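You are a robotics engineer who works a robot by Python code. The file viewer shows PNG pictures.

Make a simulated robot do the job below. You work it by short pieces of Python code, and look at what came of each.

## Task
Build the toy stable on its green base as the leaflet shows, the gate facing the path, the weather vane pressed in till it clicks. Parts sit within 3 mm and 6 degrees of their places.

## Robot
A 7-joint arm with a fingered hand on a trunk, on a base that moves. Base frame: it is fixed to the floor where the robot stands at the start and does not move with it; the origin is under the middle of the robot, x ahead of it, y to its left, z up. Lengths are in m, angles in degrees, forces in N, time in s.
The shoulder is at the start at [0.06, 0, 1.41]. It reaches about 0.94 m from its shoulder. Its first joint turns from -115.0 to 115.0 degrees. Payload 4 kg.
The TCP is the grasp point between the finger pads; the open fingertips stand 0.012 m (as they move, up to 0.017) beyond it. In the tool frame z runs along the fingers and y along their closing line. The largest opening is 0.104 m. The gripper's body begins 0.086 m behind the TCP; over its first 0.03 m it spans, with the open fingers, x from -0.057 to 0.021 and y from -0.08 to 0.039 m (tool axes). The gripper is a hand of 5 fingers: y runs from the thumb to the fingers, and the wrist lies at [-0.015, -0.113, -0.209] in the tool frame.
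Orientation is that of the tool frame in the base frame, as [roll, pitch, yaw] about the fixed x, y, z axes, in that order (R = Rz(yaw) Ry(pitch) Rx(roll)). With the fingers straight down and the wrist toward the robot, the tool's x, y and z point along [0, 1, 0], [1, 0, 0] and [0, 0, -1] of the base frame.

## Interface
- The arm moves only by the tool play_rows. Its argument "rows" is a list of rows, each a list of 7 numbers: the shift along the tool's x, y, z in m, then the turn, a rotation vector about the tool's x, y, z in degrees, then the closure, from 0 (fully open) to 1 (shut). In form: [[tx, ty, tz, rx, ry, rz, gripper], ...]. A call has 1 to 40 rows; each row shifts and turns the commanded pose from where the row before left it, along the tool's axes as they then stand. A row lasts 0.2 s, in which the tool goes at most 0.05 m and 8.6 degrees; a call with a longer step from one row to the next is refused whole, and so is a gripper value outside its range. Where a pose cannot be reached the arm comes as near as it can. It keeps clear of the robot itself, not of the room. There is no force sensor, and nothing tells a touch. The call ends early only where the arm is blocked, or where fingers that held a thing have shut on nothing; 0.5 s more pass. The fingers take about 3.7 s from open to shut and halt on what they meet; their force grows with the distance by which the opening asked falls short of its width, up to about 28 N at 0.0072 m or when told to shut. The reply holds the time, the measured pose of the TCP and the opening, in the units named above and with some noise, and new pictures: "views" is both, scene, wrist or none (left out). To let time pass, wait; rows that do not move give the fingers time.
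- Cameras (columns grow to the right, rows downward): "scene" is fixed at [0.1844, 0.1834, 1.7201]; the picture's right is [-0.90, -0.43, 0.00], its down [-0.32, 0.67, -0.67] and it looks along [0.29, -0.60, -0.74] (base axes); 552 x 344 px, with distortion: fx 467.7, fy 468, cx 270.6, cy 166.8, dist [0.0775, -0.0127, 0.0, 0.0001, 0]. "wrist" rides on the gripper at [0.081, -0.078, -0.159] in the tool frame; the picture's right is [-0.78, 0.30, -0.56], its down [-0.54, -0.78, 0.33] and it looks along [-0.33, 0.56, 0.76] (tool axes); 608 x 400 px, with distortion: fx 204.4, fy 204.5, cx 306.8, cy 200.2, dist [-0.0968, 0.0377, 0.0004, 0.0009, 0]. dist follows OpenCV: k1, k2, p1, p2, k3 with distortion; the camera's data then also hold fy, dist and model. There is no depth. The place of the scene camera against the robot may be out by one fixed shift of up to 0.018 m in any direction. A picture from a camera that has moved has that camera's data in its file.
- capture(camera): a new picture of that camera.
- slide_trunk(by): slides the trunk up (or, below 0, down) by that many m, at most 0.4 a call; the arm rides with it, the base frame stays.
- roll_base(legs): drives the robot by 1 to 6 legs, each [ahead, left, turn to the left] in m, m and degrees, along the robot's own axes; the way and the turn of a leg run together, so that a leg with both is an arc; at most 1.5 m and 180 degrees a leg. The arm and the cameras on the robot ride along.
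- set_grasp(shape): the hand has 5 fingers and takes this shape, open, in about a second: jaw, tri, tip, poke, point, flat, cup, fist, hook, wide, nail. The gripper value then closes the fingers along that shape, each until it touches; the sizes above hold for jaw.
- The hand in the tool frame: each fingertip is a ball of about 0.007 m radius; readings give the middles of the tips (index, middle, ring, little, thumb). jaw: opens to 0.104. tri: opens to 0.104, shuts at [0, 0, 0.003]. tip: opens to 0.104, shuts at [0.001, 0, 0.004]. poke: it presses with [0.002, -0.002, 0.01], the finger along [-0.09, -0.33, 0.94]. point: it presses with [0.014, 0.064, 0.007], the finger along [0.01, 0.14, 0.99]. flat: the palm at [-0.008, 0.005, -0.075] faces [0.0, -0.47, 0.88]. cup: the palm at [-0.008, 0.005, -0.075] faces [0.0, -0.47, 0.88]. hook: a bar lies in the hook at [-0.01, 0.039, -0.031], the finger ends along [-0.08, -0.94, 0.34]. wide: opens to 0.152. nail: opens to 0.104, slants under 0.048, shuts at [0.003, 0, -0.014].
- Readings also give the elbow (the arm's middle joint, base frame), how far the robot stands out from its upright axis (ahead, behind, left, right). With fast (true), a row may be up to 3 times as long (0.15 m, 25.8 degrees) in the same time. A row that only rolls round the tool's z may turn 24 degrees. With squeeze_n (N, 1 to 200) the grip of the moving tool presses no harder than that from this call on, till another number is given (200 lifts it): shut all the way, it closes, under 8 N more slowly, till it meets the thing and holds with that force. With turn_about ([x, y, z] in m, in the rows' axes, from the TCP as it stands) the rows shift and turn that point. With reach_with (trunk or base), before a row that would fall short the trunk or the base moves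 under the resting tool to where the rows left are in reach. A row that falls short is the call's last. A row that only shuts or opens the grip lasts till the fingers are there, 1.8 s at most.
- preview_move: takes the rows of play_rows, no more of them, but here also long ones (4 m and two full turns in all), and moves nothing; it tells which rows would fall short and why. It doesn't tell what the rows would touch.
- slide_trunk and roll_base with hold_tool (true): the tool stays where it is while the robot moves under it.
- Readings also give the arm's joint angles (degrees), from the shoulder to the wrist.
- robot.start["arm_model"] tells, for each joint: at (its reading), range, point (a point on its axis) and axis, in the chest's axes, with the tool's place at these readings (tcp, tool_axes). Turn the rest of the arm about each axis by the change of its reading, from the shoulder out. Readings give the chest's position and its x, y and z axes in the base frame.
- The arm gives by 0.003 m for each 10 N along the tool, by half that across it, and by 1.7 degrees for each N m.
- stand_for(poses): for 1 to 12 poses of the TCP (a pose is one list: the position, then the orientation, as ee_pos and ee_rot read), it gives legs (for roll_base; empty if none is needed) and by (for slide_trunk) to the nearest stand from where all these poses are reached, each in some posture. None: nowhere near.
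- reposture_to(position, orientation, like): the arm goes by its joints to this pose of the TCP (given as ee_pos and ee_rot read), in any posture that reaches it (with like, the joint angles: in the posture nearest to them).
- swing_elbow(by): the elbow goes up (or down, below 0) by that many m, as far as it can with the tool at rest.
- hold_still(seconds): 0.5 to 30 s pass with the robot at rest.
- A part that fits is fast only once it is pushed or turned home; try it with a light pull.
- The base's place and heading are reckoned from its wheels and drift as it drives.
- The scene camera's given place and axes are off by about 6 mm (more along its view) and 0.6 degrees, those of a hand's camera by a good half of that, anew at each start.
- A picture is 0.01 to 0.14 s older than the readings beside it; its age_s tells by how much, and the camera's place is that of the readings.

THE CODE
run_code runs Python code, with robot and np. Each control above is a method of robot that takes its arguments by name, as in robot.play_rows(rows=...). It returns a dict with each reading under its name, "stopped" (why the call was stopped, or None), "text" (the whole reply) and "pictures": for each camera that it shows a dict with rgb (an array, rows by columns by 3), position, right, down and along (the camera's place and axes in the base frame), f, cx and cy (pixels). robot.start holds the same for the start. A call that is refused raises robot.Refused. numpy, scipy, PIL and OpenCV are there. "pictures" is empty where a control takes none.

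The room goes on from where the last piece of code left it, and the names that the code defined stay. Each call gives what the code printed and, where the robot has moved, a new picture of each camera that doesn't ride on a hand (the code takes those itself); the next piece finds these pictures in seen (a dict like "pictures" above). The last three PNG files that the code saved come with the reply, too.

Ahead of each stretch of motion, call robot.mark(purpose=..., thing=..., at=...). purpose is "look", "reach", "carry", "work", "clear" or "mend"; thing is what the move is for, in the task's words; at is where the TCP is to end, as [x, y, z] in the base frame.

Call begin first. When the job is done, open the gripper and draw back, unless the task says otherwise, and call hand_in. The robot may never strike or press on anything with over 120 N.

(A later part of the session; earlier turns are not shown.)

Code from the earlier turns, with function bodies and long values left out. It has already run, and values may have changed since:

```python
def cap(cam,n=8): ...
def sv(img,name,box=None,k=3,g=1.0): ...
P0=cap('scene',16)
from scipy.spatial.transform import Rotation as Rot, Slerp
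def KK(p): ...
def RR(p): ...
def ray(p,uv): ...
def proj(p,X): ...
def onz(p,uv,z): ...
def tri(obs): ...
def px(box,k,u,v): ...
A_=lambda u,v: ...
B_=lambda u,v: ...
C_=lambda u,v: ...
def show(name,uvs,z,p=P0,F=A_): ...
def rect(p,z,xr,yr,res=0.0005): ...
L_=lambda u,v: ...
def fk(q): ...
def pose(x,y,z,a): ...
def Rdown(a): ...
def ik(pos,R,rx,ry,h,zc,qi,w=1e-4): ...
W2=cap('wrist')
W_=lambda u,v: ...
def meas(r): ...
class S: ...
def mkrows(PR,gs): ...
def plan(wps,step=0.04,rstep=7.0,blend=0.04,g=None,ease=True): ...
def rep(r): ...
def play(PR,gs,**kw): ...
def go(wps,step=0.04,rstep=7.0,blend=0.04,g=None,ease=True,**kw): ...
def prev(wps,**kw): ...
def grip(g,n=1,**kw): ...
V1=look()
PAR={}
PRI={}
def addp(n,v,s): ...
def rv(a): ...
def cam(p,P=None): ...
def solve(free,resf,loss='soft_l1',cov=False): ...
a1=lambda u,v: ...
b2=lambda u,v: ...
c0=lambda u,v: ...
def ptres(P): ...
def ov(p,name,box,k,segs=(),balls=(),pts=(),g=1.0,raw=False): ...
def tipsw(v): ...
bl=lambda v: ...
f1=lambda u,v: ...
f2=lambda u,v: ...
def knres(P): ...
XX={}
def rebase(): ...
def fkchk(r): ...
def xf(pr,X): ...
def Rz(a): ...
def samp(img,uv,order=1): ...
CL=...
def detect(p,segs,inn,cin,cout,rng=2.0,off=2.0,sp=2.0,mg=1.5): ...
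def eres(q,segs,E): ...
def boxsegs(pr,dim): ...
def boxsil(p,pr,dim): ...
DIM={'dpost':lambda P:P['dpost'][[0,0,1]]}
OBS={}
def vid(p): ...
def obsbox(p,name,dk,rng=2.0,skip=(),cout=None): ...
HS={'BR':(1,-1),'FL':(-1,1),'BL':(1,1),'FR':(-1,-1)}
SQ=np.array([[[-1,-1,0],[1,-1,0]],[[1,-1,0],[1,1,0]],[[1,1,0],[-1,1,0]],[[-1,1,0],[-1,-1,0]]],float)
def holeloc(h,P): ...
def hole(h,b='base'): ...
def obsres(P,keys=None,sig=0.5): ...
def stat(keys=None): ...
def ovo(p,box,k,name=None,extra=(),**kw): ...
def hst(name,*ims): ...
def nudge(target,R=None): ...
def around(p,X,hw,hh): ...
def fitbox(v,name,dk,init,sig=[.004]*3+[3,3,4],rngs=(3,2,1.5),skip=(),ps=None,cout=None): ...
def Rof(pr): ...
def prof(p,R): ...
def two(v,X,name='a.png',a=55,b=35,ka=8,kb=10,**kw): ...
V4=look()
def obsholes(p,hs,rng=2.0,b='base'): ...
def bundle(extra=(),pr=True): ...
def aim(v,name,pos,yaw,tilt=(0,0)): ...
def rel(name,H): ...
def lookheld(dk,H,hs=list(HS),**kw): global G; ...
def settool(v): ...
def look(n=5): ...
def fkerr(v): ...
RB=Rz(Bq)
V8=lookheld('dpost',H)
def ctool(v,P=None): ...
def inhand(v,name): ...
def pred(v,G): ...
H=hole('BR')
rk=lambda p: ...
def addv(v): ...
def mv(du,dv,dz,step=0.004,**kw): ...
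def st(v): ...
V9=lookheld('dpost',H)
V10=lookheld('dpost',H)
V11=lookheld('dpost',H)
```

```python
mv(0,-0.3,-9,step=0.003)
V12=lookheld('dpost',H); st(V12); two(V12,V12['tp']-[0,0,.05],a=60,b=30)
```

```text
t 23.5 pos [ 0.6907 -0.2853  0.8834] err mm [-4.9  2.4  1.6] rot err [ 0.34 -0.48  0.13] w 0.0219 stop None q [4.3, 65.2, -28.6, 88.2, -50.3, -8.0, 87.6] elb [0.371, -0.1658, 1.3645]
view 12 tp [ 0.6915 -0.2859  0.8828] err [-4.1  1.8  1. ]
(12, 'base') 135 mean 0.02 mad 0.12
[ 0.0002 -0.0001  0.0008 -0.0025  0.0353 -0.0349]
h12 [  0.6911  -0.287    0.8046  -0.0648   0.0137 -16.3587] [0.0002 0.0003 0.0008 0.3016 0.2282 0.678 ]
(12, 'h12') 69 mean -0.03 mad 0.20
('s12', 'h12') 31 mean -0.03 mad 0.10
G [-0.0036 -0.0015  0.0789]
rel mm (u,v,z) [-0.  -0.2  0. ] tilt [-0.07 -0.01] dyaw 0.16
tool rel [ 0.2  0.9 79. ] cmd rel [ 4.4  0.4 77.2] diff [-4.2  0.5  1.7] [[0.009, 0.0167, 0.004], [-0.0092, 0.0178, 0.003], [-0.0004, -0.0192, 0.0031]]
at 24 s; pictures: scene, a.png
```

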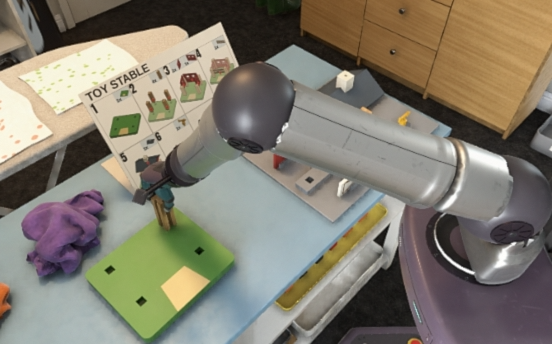

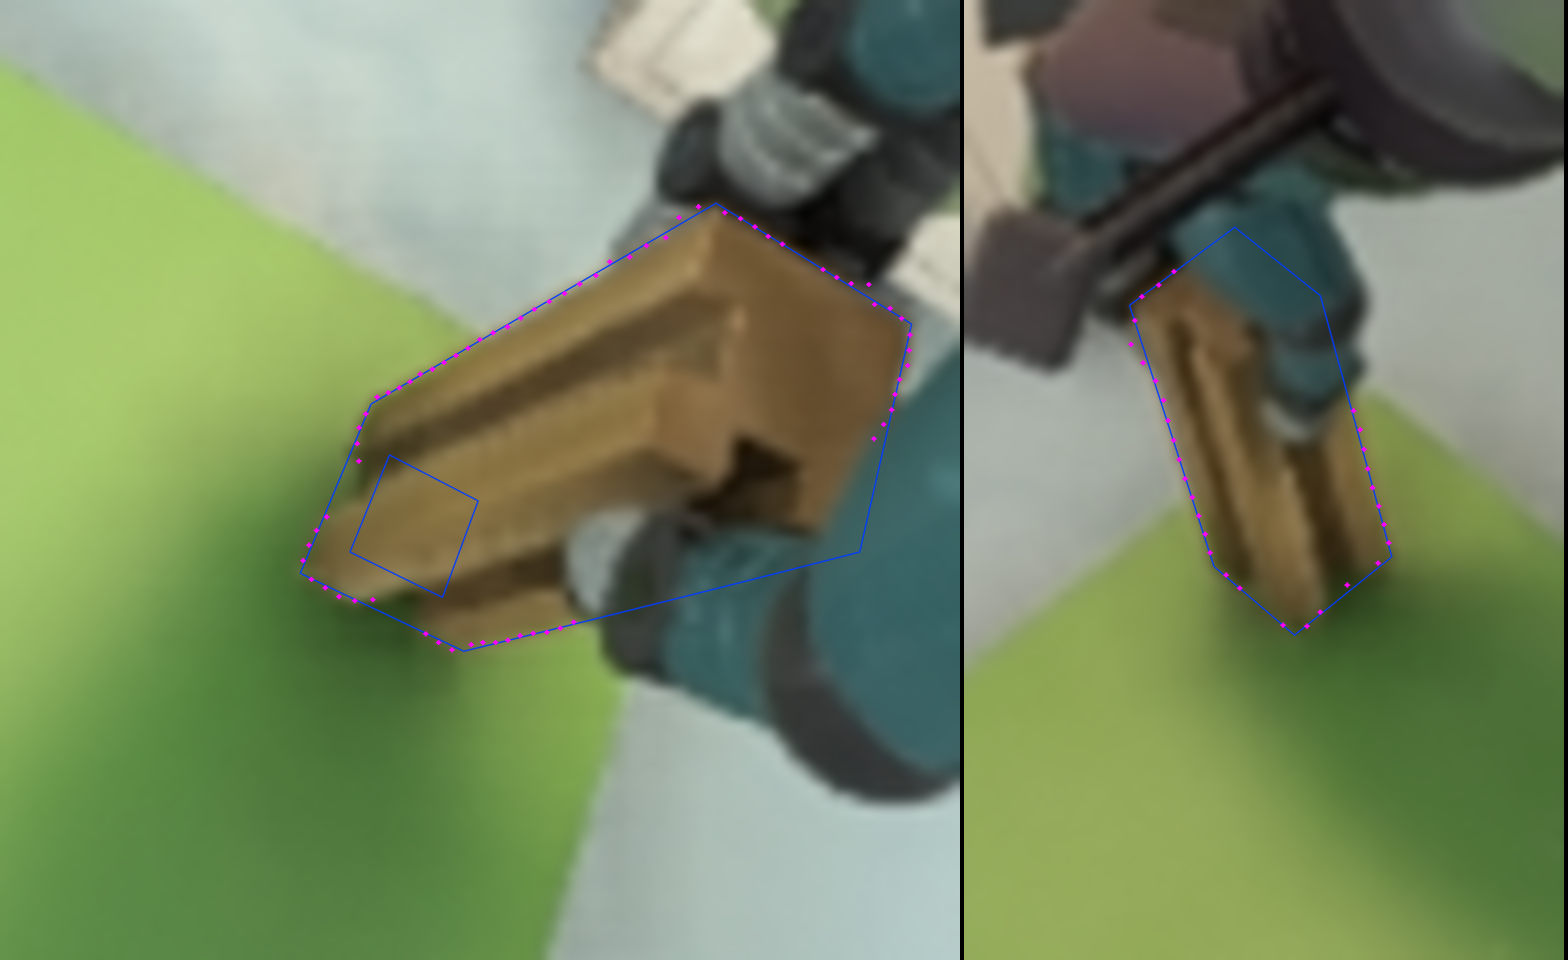

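```python
robot.mark(purpose='clear',thing='back right post',at=[float(H[0]),float(H[1]),0.94])
grip(0.5)
p3=PAR['p3']; T=-18.9
robot.mark(purpose='reach',thing='back left post',at=[float(p3[0]),float(p3[1]),0.886])
ER=np.array([-.0019,.0027,-.004])
tg=np.array([p3[0],p3[1],0.93])-ER
go([(S.p+[0,0,.07],None),(tg+[0,0,.025],Rdown(T)),(tg,None)],blend=0.03)
V13=look()
# base outline and path as further landmarks
def loc(p,uv): return RB.T@(onz(cam(p),uv,PAR['base'][2])-PAR['base'][:3])
print([loc(P0,B_(*a))[:2] for a in [(823,932),(1082,688),(686,733),(876,567),(400,368),(1030,275),(300,885),(720,1030)]])
ovo(V13,(0,0,608,400),2.5,'w.png',extra=[s for n in('p2','p3','p4') for s in boxsegs(PAR[n],DIM['dpost'](PAR))]);
```

```text
t 24.7 pos [ 0.69   -0.2857  0.8793] err mm [-5.6  2.  -2.5] rot err [ 0.28 -0.35  0.13] w 0.0527 stop None q [3.9, 65.7, -29.1, 88.3, -49.8, -8.4, 87.6] elb [0.3765, -0.1639, 1.3638]
t 29.1 pos [ 0.3934 -0.6837  0.9288] err mm [-4.   0.1 -5.2] rot err [ 0.35 -0.54  0.4 ] w 0.0527 stop None q [53.8, 61.0, -45.9, 105.0, -68.9, -56.3, 58.2] elb [0.3512, -0.4271, 1.3896]
view 13 tp [ 0.3944 -0.6846  0.9299] err [-3.  -0.8 -4.1]
[array([-0.1287,  0.0448]), array([-0.1283, -0.0451]), array([-0.0591,  0.0328]), array([-0.0592, -0.0328]), array([0.0914, 0.0141]), array([-0.0198, -0.1256]), array([-0.0182,  0.1241]), array([-0.129 ,  0.0782])]
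at 29 s; pictures: scene, w.png
```

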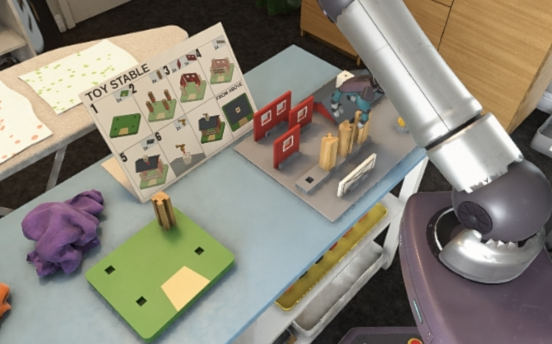

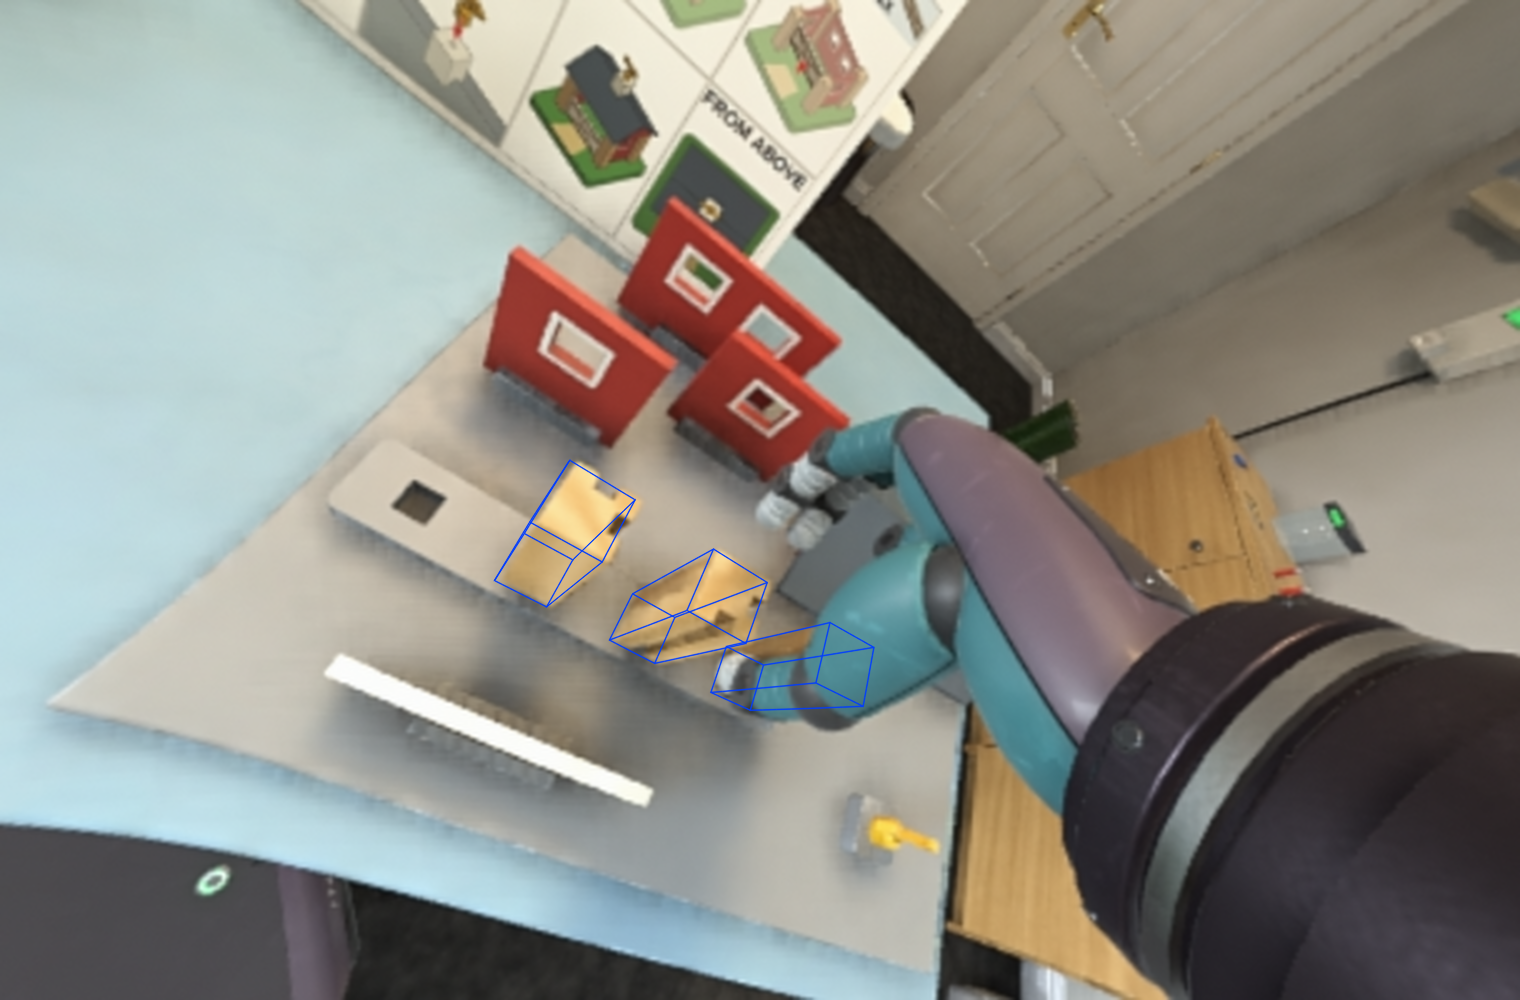

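```python
RT=Rz(T)
def unit(a): return a/np.linalg.norm(a)
addp('s1',[*((XX['s1TL']+XX['s1TR'])/2)[:2],.791,0,0,T],[.01,.01,.005,.3,.5,3])
addp('wb',[*(XX['bTL']+RT@[0,-.0695,0])[:2],.791,0,0,T],[.01,.01,.005,.3,.5,3])
a=onz(cam(P0),A_(457,395),.890);b=onz(cam(P0),A_(613,287),.890)
addp('s2',[*((a+b)/2)[:2],.791,0,0,T],[.01,.01,.005,.3,.5,3])
addp('gt',[*((XX['gTL']+XX['gTR'])/2)[:2],.791,0,0,T],[.01,.01,.005,.3,.5,3])
addp('rack',[*PAR['p1'][:3],0,0,T],[.005,.005,.005,.05,.05,2]); addp('drack',[.0675],[.002])
def rackhole(i,P=None):
    P=P or PAR; return xf(P['rack'],[0,-P['drack'][0]*i,0])
def obsrack(p,ii,rng=2.):
    f=lambda P:xf(P['rack'],np.concatenate([SQ*P['dbase'][2]/2+[0,-P['drack'][0]*i,0] for i in ii]))
    OBS[(vid(p),'rack')]=(p,f,detect(p,f(PAR),np.concatenate([SQ.mean(1)]*len(ii))@RT.T,'!wood','!wood',rng))
addp('dout',[.0914,-.129,.125,-.0591,.0328,.045],[.003]*6)
def outl(P):
    b,f,s,pb,w1,w2=P['dout']; m=.015
    return np.array([[[b,-s+m,0],[b,0,0]],[[b,0,0],[b,s-m,0]],[[f+m,s,0],[b-m,s,0]],[[f+m,-s,0],[b-m,-s,0]],[[pb,-w1,0],[pb,w1,0]],[[pb,w1,0],[f,w2,0]],[[pb,-w1,0],[f,-w2,0]]])
def obsout(p,rng=2.,b='base'):
    f=lambda P:xf(P[b],outl(P)); sg=f(PAR); inn=np.array([[-1,0,0],[-1,0,0],[0,-1,0],[0,1,0],[1,0,0],[0,1,0],[0,-1,0.]])@RB.T
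    c=RB.T@(cam(p)['position']-PAR[b][:3]); E=[]
    for i in range(7):
        if (i==2 and c[1]>.115) or (i==3 and c[1]<-.115): continue
        e=detect(p,sg[i:i+1],inn[i:i+1],'green','sand' if i>3 else 'table',rng); e[:,0]=i; E.append(e[::2])
    OBS[(vid(p),b,'o')]=(p,f,np.concatenate(E))
CL['table']=lambda c:(c[...,2]>c[...,0]*.93)&(c.min(-1)>115)&(c[...,1]>c[...,0]*1.02)
V13['scene']['rgb'].shape
for rg in (3,1.5):
    for p in (P0,V1,V13,W2):
        obsbox(p,'s1','dside',rg); obsbox(p,'gt','dgate',rg)
    for p in (P0,V13): obsbox(p,'s2','dside',rg); obsbox(p,'wb','dback',rg)
    for n in ('p2','p3'): obsbox(V13,n,'dpost',rg)
    obsrack(V13,[0],rg); obsrack(V13['scene'],[0],rg); obsbox(V13['scene'],'p2','dpost',rg)
    for p in (P0,V4,V12): obsout(p,rg)
    for k in [k for k in OBS if k[0] in (7,8,9,10,11,'s7','s8','s9','s10','s11')]: del OBS[k]
    XTRA=['dside','dback','dgate','drack','dout']; bundle(XTRA,pr=rg<2)
ovo(V13,(110,60,400,340),5,'w.png'); print(ctool(V13)[0])
```

```text
time 19.17951989173889
sc [ 0.0055 -0.0031 -0.0019 -0.2797 -0.5173  0.0744] [0.0022 0.0023 0.0022 0.1178 0.1163 0.0787]
wc [-0.0028 -0.0005 -0.0033 -0.5341  0.1715  0.0382] [0.0006 0.0007 0.0012 0.075  0.0772 0.0834]
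dbase [0.1098 0.1594 0.0168] [0.0002 0.0003 0.    ]
dpost [0.0293 0.0997] [0.0001 0.0004]
v0 [ 0.0001 -0.0011  0.001  -0.0295  0.0062 -0.0378] [0.0007 0.0007 0.0006 0.0602 0.0644 0.0512]
v1 [-0.0004  0.     -0.0001  0.0953 -0.0352 -0.0036] [0.0005 0.0005 0.0005 0.0583 0.0571 0.0464]
v2 [ 0.0004 -0.0001 -0.001  -0.0063  0.0089  0.0339] [0.0005 0.0005 0.0005 0.073  0.0673 0.0687]
v4 [ 0.0005 -0.0004  0.0002 -0.0143 -0.0058  0.0115] [0.0005 0.0005 0.0005 0.0577 0.0679 0.0469]
v5 [-0.0001 -0.0001 -0.0005 -0.0292  0.02    0.0398] [0.0005 0.0005 0.0005 0.074  0.0728 0.0491]
v12 [ 0.0002  0.0002  0.0008 -0.0139  0.023  -0.0134] [0.0005 0.0005 0.0005 0.0706 0.0695 0.0476]
v13 [ 0.0001  0.0014 -0.0003 -0.0266 -0.0243 -0.0469] [0.0006 0.0006 0.0005 0.0681 0.066  0.0614]
base [  0.661   -0.1942   0.804    0.0118  -0.0007 -16.3782] [0.0008 0.001  0.0009 0.0461 0.0465 0.0972]
gt [  0.3354  -0.6133   0.8025   0.0422  -0.3152 -19.0706] [0.0006 0.0008 0.0011 0.249  0.3018 0.1281]
h12 [  0.6911  -0.2865   0.8038  -0.1304  -0.0385 -16.2509] [0.0008 0.0009 0.0012 0.3323 0.262  0.6849]
h4 [  0.6887  -0.2904   0.8475  -0.984    1.0706 -15.6166] [0.0008 0.0009 0.0012 0.3246 0.2564 0.6853]
h5 [  0.6894  -0.2877   0.8248  -0.5349  -0.0262 -17.0415] [0.0008 0.0009 0.0012 0.3338 0.2557 0.7024]
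p1 [  0.4399  -0.5539   0.8058  -0.0022  -0.0185 -18.6692] [0.0005 0.0007 0.0009 0.0872 0.0828 0.5535]
p2 [  0.4178  -0.6177   0.806   -0.0153   0.0108 -18.6985] [0.0005 0.0006 0.0009 0.0847 0.0857 0.4026]
p3 [  0.3955  -0.6815   0.8065  -0.0076  -0.0285 -19.5636] [0.0006 0.0007 0.001  0.0924 0.0886 0.6365]
p4 [  0.3738  -0.7465   0.8047  -0.0185   0.0475 -17.1986] [0.0006 0.0007 0.001  0.0975 0.0928 0.6691]
rack [  0.4401  -0.5539   0.8054   0.0004  -0.0014 -18.8452] [0.0006 0.0007 0.0011 0.05   0.05   1.2386]
s1 [  0.5279  -0.6054   0.7967   0.0571  -0.1513 -18.3658] [0.0006 0.0007 0.0011 0.1649 0.2887 0.2656]
s2 [  0.541   -0.7257   0.7955   0.2103   0.0305 -20.0613] [0.0008 0.0009 0.0013 0.2628 0.3381 0.4788]
wb [  0.6129  -0.6978   0.7892  -0.1195  -0.1214 -19.3317] [0.0008 0.0008 0.0014 0.2119 0.3815 0.3294]
dside [0.0079 0.0906 0.0918] [0.0005 0.0003 0.0008]
dback [0.0061 0.1412 0.0987] [0.0011 0.0006 0.0013]
dgate [0.0084 0.1406 0.0381] [0.0001 0.0011 0.0007]
drack [0.0675] [0.002]
dout [ 0.0896 -0.129   0.1244 -0.0588  0.0327  0.0453] [0.0002 0.003  0.0003 0.0001 0.0002 0.0006]
time 11.26786732673645
[ 0.3945 -0.6831  0.9295]
at 29 s; pictures: w.png
```

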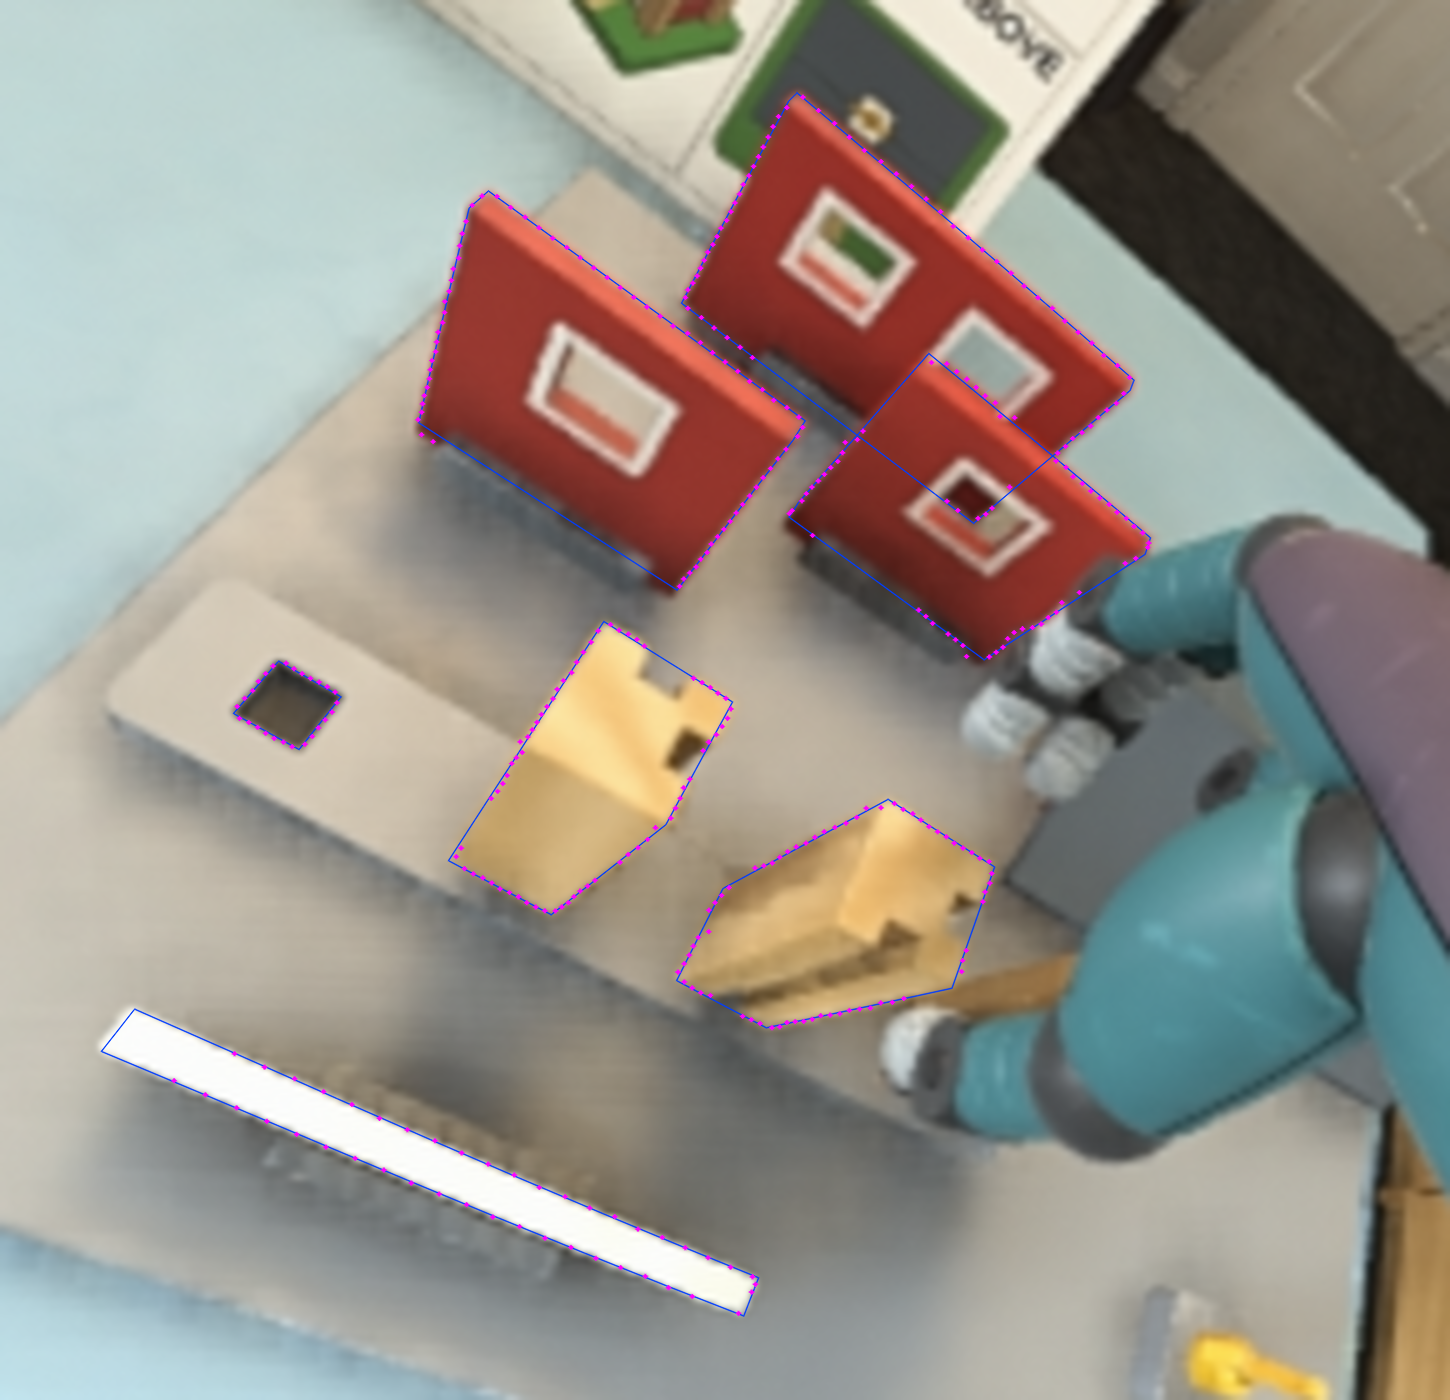

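```python
def aimtool(v,pos,R=None):
    p,Rm=ctool(v); return v['cp']+np.array(pos)-p,(v['cR'] if R is None else R@Rm.T@v['cR'])
def aim(v,name,pos,yaw,tilt=(0,0),rot=True):
    p,Rm=ctool(v); D=rv([*tilt,0])@Rz(yaw)@Rof(PAR[name]).T if rot else np.eye(3); tp=np.array(pos)+D@(p-PAR[name][:3])
    return v['cp']+tp-p,D@v['cR']
DK={'p1':'dpost','p2':'dpost','p3':'dpost','p4':'dpost','s1':'dside','s2':'dside','wb':'dback','gt':'dgate'}
def looktray(names,holes=(),tgt=None):
    v=look()
    for rg in (3,1.5):
        for n in names: obsbox(v,n,DK[n],rg,skip=(0,2,4,6) if DK[n]!='dpost' else ())
        if holes: obsrack(v,list(holes),rg)
        ks=[k for k in OBS if k[0]==v['id']]; solve(['v%d'%v['id']],lambda P:obsres(P,ks))
    stat(ks); p,R=ctool(v); print('tool',p,'rot',Rot.from_matrix(R@Rdown(T).T).as_rotvec(degrees=True))
    if tgt is not None: print('tool-target (u,v,z) mm',np.round(RT.T@(p-tgt)*1e3,1))
    return v
tgt=np.r_[PAR['p3'][:2],.885]+RT@[.0003,.0008,0]
a=aimtool(V13,tgt,Rdown(T))
go([(a[0]+[0,0,.03],a[1]),a],step=0.02,blend=.005,g=0.57,ease=False)
V14=looktray(['p2','p3','s1','s2','wb'],[0],tgt)
```

```text
t 30.1 pos [ 0.3974 -0.6805  0.886 ] err mm [-1.5  1.  -3.5] rot err [ 0.14 -0.15  0.17] w 0.045 stop None q [54.0, 66.9, -43.3, 103.6, -61.8, -55.4, 54.0] elb [0.363, -0.4355, 1.3576]
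view 14 tp [ 0.3974 -0.6807  0.8853] err [-1.5  0.8 -4.2]
(14, 'p2') 88 mean 0.06 mad 0.16
(14, 'p3') 72 mean 0.08 mad 0.22
(14, 's1') 65 mean 0.08 mad 0.14
(14, 's2') 48 mean -0.27 mad 0.38
(14, 'wb') 62 mean 0.05 mad 0.13
(14, 'rack') 30 mean -0.42 mad 0.42
tool [ 0.3976 -0.6792  0.8855] rot [-0.2948  0.1406 -0.1709]
tool-target (u,v,z) mm [1.  2.1 0.5]
at 30 s; pictures: scene
```

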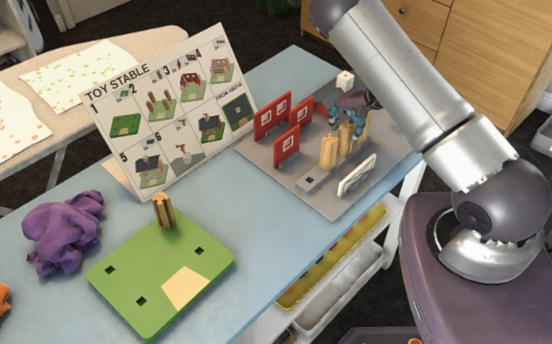

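```python
def closeat(v,tgt,k=0.7,sq=18):
    d=(tgt-ctool(v)[0])*k; d[2]=0; p=S.p+d
    r=play([(p,S.R),(p,S.R)],[S.g,1.0],squeeze_n=sq) if np.linalg.norm(d)>.0005 else grip(1.0,squeeze_n=sq)
    print(r['fingertips'])
closeat(V14,tgt)
V15=looktray(['p2','s1','s2','wb'],[0],tgt); fitbox(V15,'h15','dpost',PAR['p3'],sig=[.001,.001,.0003,2,2,2],ps=[V15]); G=inhand(V15,'h15'); print(G)
two(V15,V15['tp']-[0,0,.02])
```

```text
t 32.0 pos [ 0.395  -0.6815  0.8849] err mm [-2.8  1.1 -4.6] rot err [ 0.11 -0.24  0.17] w 0.023 stop None q [54.3, 66.9, -43.3, 103.6, -61.9, -55.5, 53.9] elb [0.3663, -0.4369, 1.3575]
[[0.0088, 0.0182, 0.0032], [-0.0086, 0.0172, 0.004], [-0.025, -0.0066, -0.0609], [-0.0356, -0.0079, -0.0671], [0.0007, -0.0192, 0.0037]]
view 15 tp [ 0.3959 -0.6824  0.8847] err [-1.9  0.3 -4.8]
(15, 'p2') 90 mean 0.07 mad 0.16
(15, 's1') 66 mean -0.00 mad 0.13
(15, 's2') 54 mean -0.01 mad 0.30
(15, 'wb') 61 mean 0.08 mad 0.14
(15, 'rack') 28 mean -0.34 mad 0.34
tool [ 0.3964 -0.6804  0.8853] rot [-0.3734  0.0528 -0.1443]
tool-target (u,v,z) mm [0.2 0.6 0.3]
h15 [  0.3954  -0.6811   0.8065   0.2386  -0.6879 -22.0453] [0.0002 0.0002 0.0003 0.2357 0.16   0.7085]
(15, 'h15') 67 mean 0.02 mad 0.17
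(array([-0.0005, -0.0008,  0.0788]), array([[-0.0524,  0.9985, -0.0143],
       [ 0.9986,  0.0523, -0.0087],
       [-0.008 , -0.0148, -0.9999]]))
at 32 s; pictures: scene, a.png
```

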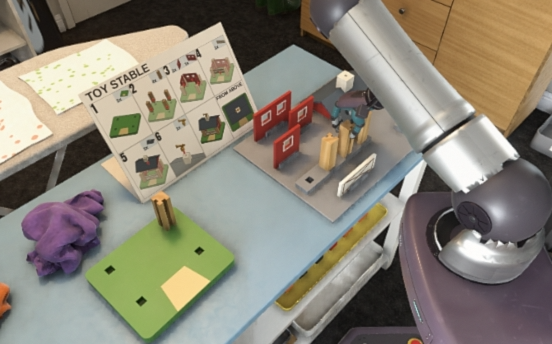

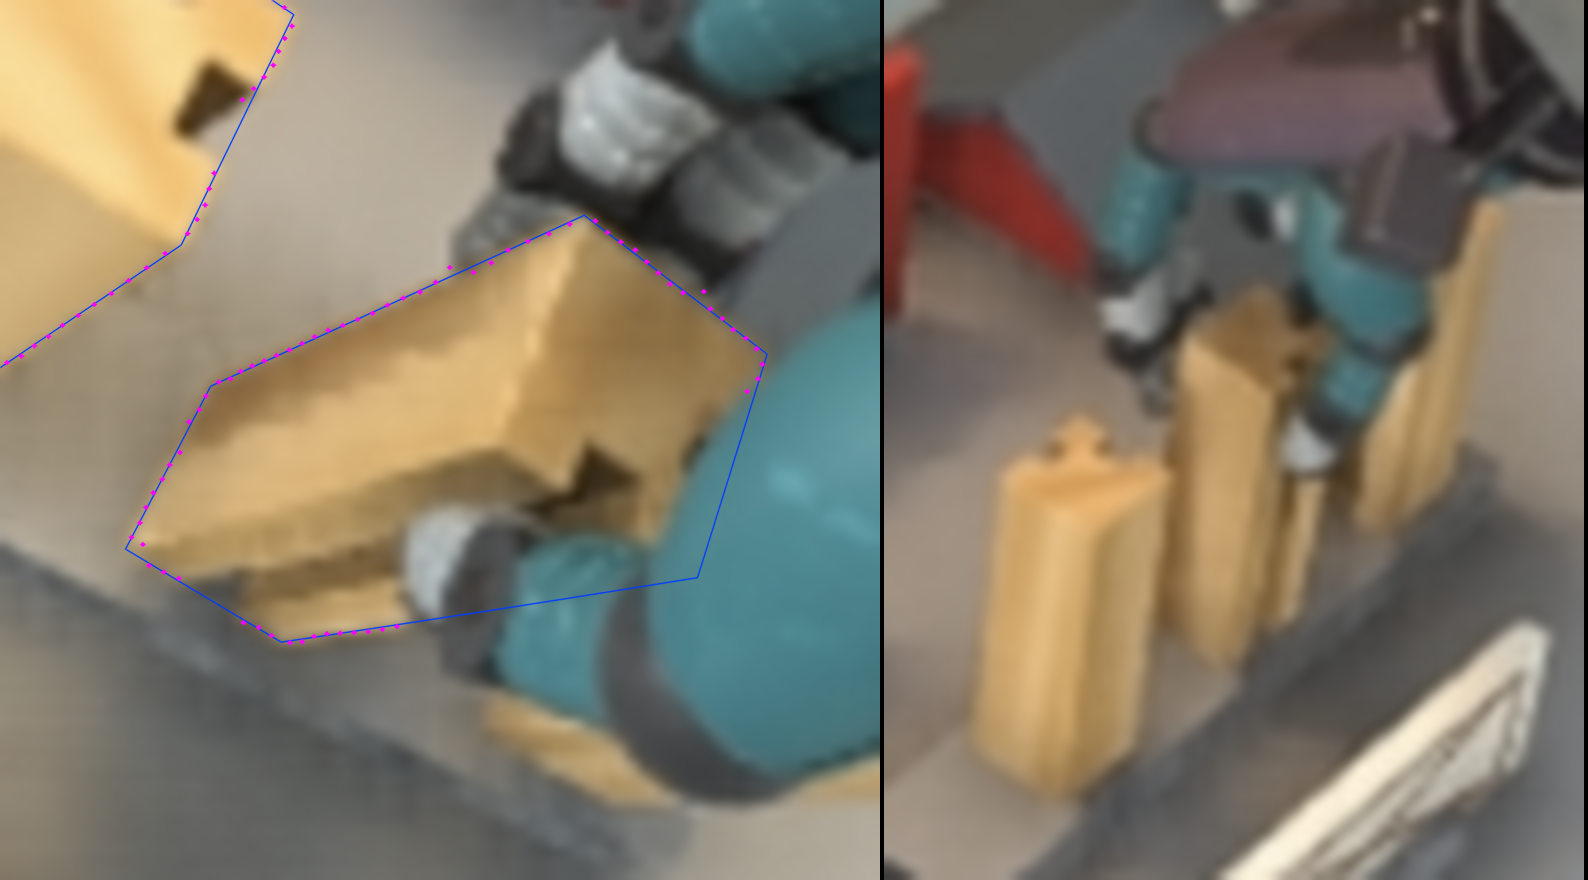

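```python
Bq=PAR['base'][5]; RB=Rz(Bq); H=hole('BL')
robot.mark(purpose='carry',thing='back left post',at=[float(H[0]),float(H[1]),0.883])
def toolfor(G,pos,yaw):
    R=Rz(yaw)@G[1].T; return np.array(pos)-R@G[0],R
EB=np.array([-.003,.001,-.002]); DB=rv([.2,-.2,.2]).T
tp,tR=toolfor(G,H+[0,0,.028],Bq); tp=tp-EB; tR=DB@tR
go([(np.r_[S.p[:2],1.035],None),(np.r_[tp[:2],1.02],tR),(tp,None)],blend=0.025,step=0.045)
addp('qBR',[*hole('BR'),0,0,Bq],[.0004,.0004,.0002,.2,.2,2])
def lookheld(dk,H,hs=list(HS),posts=(),sc=True,gz=None,**kw):
    global G
    v=look(); n='h%d'%v['id']; v['h']=n
    for rg in (3,1.5):
        if hs: obsholes(v,hs,rg)
        obsout(v,rg)
        for q in posts: obsbox(v,'q'+q,'dpost',rg)
        ks=[k for k in OBS if k[0]==v['id']]; solve(['v%d'%v['id']],lambda P:obsres(P,ks))
    stat(ks); print(PAR['v%d'%v['id']])
    g0=G[0].copy()
    if gz: g0[2]=gz
    fitbox(v,n,dk,pred(v,(g0,G[1])),sig=[.004,.004,.0003 if gz else .004,3,3,4],ps=[v,v['scene']] if sc else [v],**kw); G=inhand(v,n); print('G',G[0],Rot.from_matrix(Rdown(0)@G[1]).as_rotvec(degrees=True)); rel(n,H); st(v); return v
V16=lookheld('dpost',H,hs=['BL','FL','FR'],gz=.0790); two(V16,V16['tp']-[0,0,.05],a=60,b=30)
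```

```text
t 37.9 pos [ 0.7368 -0.1302  0.9089] err mm [-4.2  2.8 -3.9] rot err [ 0.2  -0.3   0.27] w 0.0222 stop None q [13.6, 64.9, 8.4, 70.5, -68.6, 26.2, 86.2] elb [0.3869, -0.2161, 1.3686]
view 16 tp [ 0.7364 -0.1292  0.9077] err [-4.6  3.8 -5.1]
(16, 'base') 54 mean 0.15 mad 0.17
(16, 'base', 'o') 32 mean 0.03 mad 0.18
[-0.0004 -0.0016  0.0003 -0.0388 -0.0094  0.0258]
h16 [  0.7335  -0.1326   0.8288  -0.3547   0.4303 -16.116 ] [0.0002 0.0002 0.0003 0.2118 0.1706 0.6178]
(16, 'h16') 66 mean -0.11 mad 0.19
('s16', 'h16') 33 mean 0.07 mad 0.19
G [-0.0013 -0.0014  0.0793] [ 0.3305 -0.1187 -2.7742]
rel mm (u,v,z) [-2.7 -0.2 24.8] tilt [-0.46  0.31] dyaw 0.26
tool rel [ -0.9   2.3 104.1] cmd rel [  4.6   1.6 108.8] diff [-5.5  0.7 -4.7] [[0.0085, 0.018, 0.0041], [-0.0086, 0.0172, 0.004], [0.0007, -0.0192, 0.0037]]
at 38 s; pictures: scene, a.png
```

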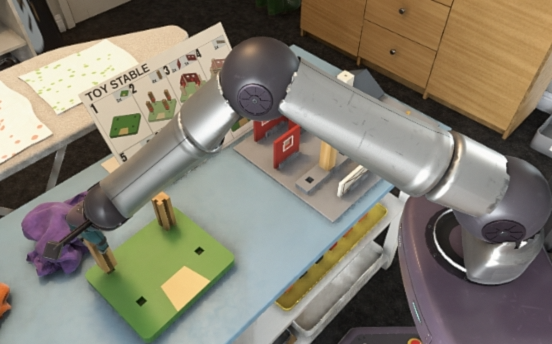

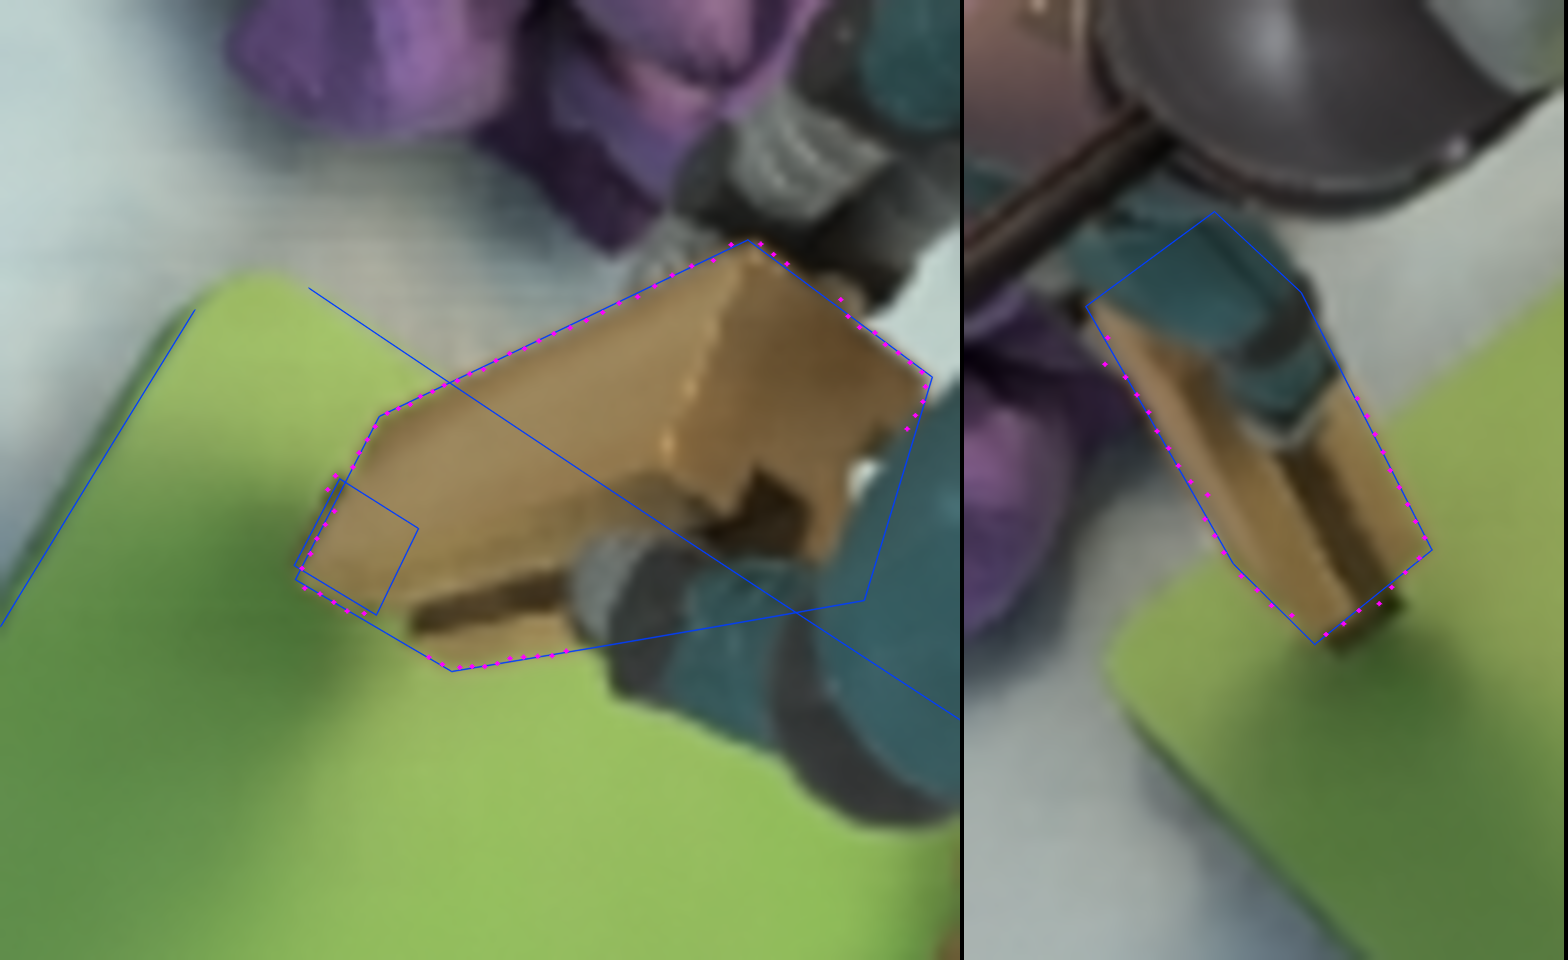

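```python
mv(2.5,0.1,-9.5,step=0.004)
V17=lookheld('dpost',H,hs=['FL','FR'],gz=.0790)
```

```text
t 38.9 pos [ 0.739  -0.1317  0.8996] err mm [-4.4  1.9 -3.7] rot err [ 0.22 -0.21  0.17] w 0.0222 stop None q [13.6, 66.1, 8.1, 69.5, -68.6, 25.9, 86.2] elb [0.3901, -0.2159, 1.3639]
view 17 tp [ 0.7386 -0.1323  0.9003] err [-4.8  1.3 -3. ]
(17, 'base') 54 mean 0.10 mad 0.14
(17, 'base', 'o') 32 mean -0.01 mad 0.18
[-0.0002  0.0001  0.0001 -0.0134 -0.0192  0.0379]
h17 [  0.736   -0.1339   0.8212  -0.2989   0.3716 -16.3867] [0.0002 0.0002 0.0003 0.2108 0.1733 0.6256]
(17, 'h17') 65 mean -0.11 mad 0.17
('s17', 'h17') 32 mean 0.09 mad 0.14
G [-0.0012 -0.0014  0.0792] [ 0.3899 -0.1408 -2.9973]
rel mm (u,v,z) [ 0.  -0.7 17.2] tilt [-0.39  0.27] dyaw -0.01
tool rel [ 1.9  1.7 96.4] cmd rel [ 7.1  1.7 99.3] diff [-5.2 -0.1 -2.9] [[0.0085, 0.018, 0.0041], [-0.0086, 0.0172, 0.004], [0.0007, -0.0192, 0.0037]]
at 39 s; pictures: scene
```

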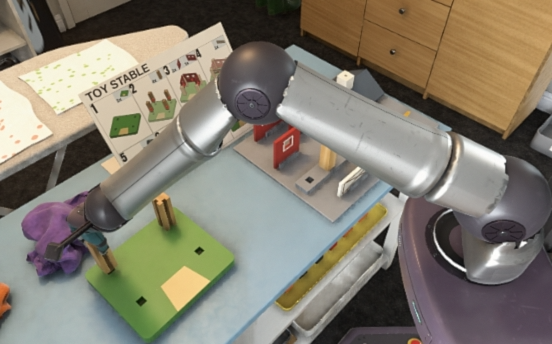

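```python
def enter(du,dv,dz1,dz2,n=3):
    p1=S.p+RB@np.array([du,dv,dz1])*1e-3
    return play([(p1+[0,0,dz2*1e-3*i/n],S.R) for i in range(n+1)],[S.g]*(n+1))
enter(0.1,0.6,-1.5,-6)
V18=lookheld('dpost',H,hs=['FL','FR'],gz=.0790)
```

```text
t 39.8 pos [ 0.7391 -0.1314  0.8957] err mm [-4.6  1.6 -0.1] rot err [ 0.2  -0.3   0.27] w 0.0221 stop None q [13.3, 66.7, 7.6, 69.2, -68.9, 25.4, 86.8] elb [0.3896, -0.2149, 1.3594]
view 18 tp [ 0.7396 -0.1304  0.8948] err [-4.1  2.6 -1. ]
(18, 'base') 55 mean 0.17 mad 0.17
(18, 'base', 'o') 34 mean -0.02 mad 0.15
[-0.0012 -0.0015  0.0003 -0.0447  0.0182  0.0198]
h18 [  0.7363  -0.1333   0.816    0.0092   0.1155 -16.999 ] [0.0002 0.0002 0.0003 0.2115 0.1667 0.6145]
(18, 'h18') 70 mean -0.12 mad 0.22
('s18', 'h18') 32 mean 0.07 mad 0.16
G [-0.0007 -0.0011  0.0791] [ 0.7565 -0.2738 -3.6563]
rel mm (u,v,z) [ 0.2  0.  12. ] tilt [-0.02  0.11] dyaw -0.62
tool rel [ 1.8  1.9 91.1] cmd rel [ 7.2  2.3 91.8] diff [-5.4 -0.4 -0.7] [[0.0085, 0.018, 0.0041], [-0.0086, 0.0172, 0.004], [0.0007, -0.0192, 0.0037]]
at 40 s; pictures: scene
```

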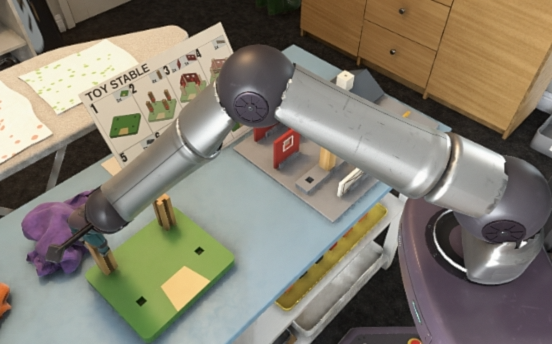

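```python
mv(-0.1,0,-4,step=0.002)
V19=lookheld('dpost',H,hs=['FL','FR'],gz=.0790)
```

```text
t 40.5 pos [ 0.7397 -0.1321  0.891 ] err mm [-3.9  0.9 -0.8] rot err [ 0.2  -0.3   0.27] w 0.0221 stop None q [13.1, 67.1, 7.2, 69.1, -69.1, 25.0, 87.3] elb [0.3913, -0.2118, 1.3578]
view 19 tp [ 0.7396 -0.132   0.8922] err [-4.   1.   0.4]
(19, 'base') 57 mean 0.13 mad 0.14
(19, 'base', 'o') 32 mean 0.00 mad 0.18
[-0.0013 -0.0004 -0.0004 -0.0224 -0.0074 -0.0108]
h19 [  0.7361  -0.1332   0.8126   0.4136   0.134  -16.4555] [0.0002 0.0002 0.0003 0.2134 0.1668 0.6379]
(19, 'h19') 67 mean -0.08 mad 0.16
('s19', 'h19') 30 mean 0.10 mad 0.13
G [-0.0004 -0.0013  0.0792] [ 1.0642 -0.1616 -3.1452]
rel mm (u,v,z) [-0.   0.   8.6] tilt [0.36 0.25] dyaw -0.08
tool rel [ 1.8  1.5 87.8] cmd rel [ 7.1  2.3 87.8] diff [-5.3 -0.9  0. ] [[0.0085, 0.018, 0.0041], [-0.0086, 0.0172, 0.004], [0.0007, -0.0192, 0.0037]]
at 41 s; pictures: scene
```

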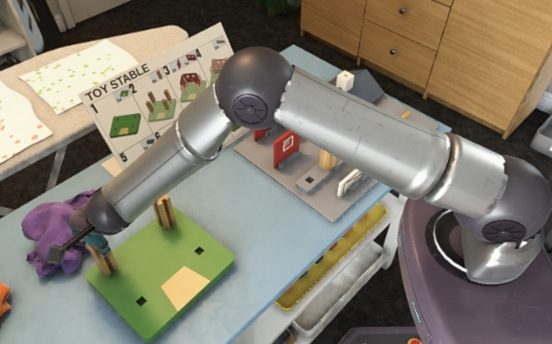

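```python
mv(-0.2,0.5,-11.5,step=0.003)
V20=lookheld('dpost',H,hs=['FL','FR']); two(V20,V20['tp']-[0,0,.05],a=60,b=30,ka=5,kb=7)
```

```text
t 41.6 pos [ 0.7405 -0.1295  0.8839] err mm [-3.1  3.   3.6] rot err [ 0.27 -0.42  0.17] w 0.022 stop None q [12.6, 68.6, 6.5, 67.9, -69.2, 24.7, 87.9] elb [0.3941, -0.21, 1.3482]
view 20 tp [ 0.7402 -0.1297  0.8829] err [-3.3  2.8  2.6]
(20, 'base') 59 mean 0.09 mad 0.15
(20, 'base', 'o') 31 mean 0.07 mad 0.17
[-0.0007 -0.0011  0.0002 -0.0189 -0.009   0.0691]
h20 [  0.7368  -0.1332   0.8036   0.0359   0.6764 -15.6928] [0.0002 0.0003 0.0006 0.2604 0.2248 0.647 ]
(20, 'h20') 65 mean -0.05 mad 0.19
('s20', 'h20') 27 mean 0.10 mad 0.16
G [-0.002  -0.0016  0.0795] [ 0.5911  0.325  -2.3016]
rel mm (u,v,z) [ 0.6  0.2 -0.4] tilt [-0.16  0.66] dyaw 0.69
tool rel [ 2.5  3.3 79.1] cmd rel [ 6.9  2.8 76.3] diff [-4.3  0.5  2.8] [[0.0076, 0.0171, 0.0041], [-0.0086, 0.0172, 0.004], [-0.0009, -0.0186, 0.0025]]
at 42 s; pictures: scene, a.png
```

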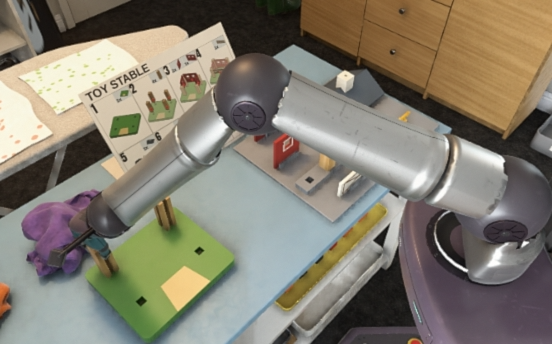

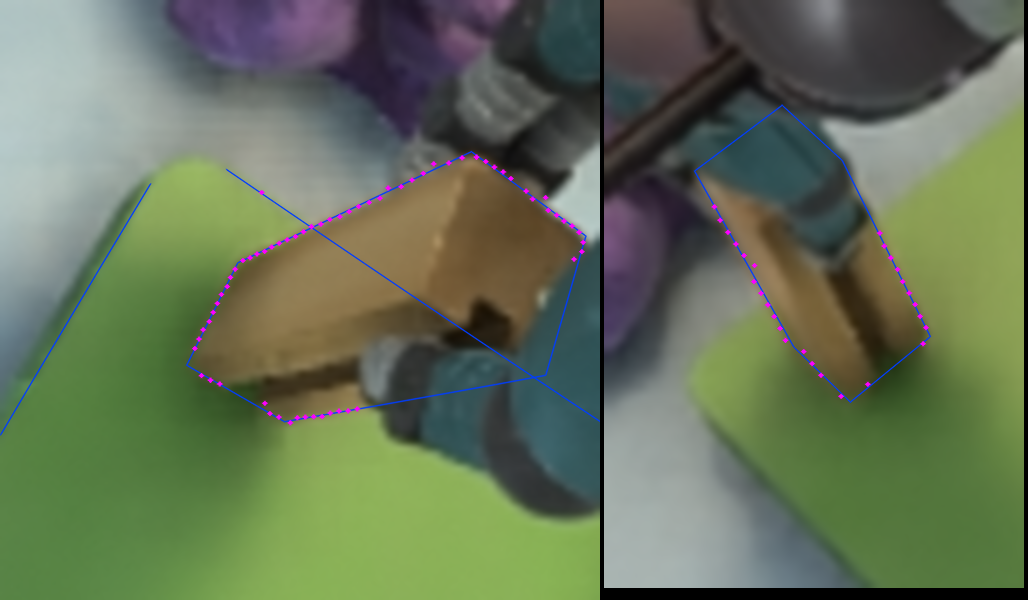

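```python
fl=lambda a:[round(float(x),4) for x in a]
robot.mark(purpose='clear',thing='back left post',at=fl([H[0],H[1],0.94]))
grip(0.5)
tgt=np.r_[PAR['p2'][:2],.885]+RT@[.0006,.0003,0]
robot.mark(purpose='reach',thing='front left post',at=fl(tgt))
ER=np.array([-.002,.0015,-.0043]); DT=rv([.15,-.25,.2]).T
go([(S.p+[0,0,.075],None),(tgt-ER+[0,0,.07],DT@Rdown(T)),(tgt-ER,None)],blend=0.03,step=.045)
V21=looktray(['p2','s1','s2','wb'],[0],tgt)
hst('a.png',ov(V21['scene'],None,(70,180,245,344),6))
```

```text
t 42.6 pos [ 0.7394 -0.1297  0.8783] err mm [-4.2  2.8 -2. ] rot err [0.07 0.04 0.17] w 0.0518 stop None q [12.7, 69.1, 6.9, 67.4, -68.8, 25.1, 87.1] elb [0.3968, -0.2072, 1.3476]
t 46.8 pos [ 0.4158 -0.6174  0.8831] err mm [-4.6  1.7 -6.2] rot err [-0.04  0.13  0.1 ] w 0.0518 stop None q [113.7, 62.6, 38.7, 111.7, -161.9, 13.0, 106.1] elb [0.0953, -0.5983, 1.3828]
view 21 tp [ 0.4167 -0.617   0.8832] err [-3.7  2.1 -6.1]
(21, 'p2') 78 mean -0.00 mad 0.21
(21, 's1') 46 mean 0.15 mad 0.15
(21, 's2') 16 mean -0.20 mad 0.25
(21, 'wb') 58 mean -0.08 mad 0.25
(21, 'rack') 25 mean -0.29 mad 0.29
tool [ 0.4175 -0.6174  0.8845] rot [-0.2208  0.2749 -0.0202]
tool-target (u,v,z) mm [-0.9 -0.1 -0.5]
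at 47 s; pictures: scene, a.png
```

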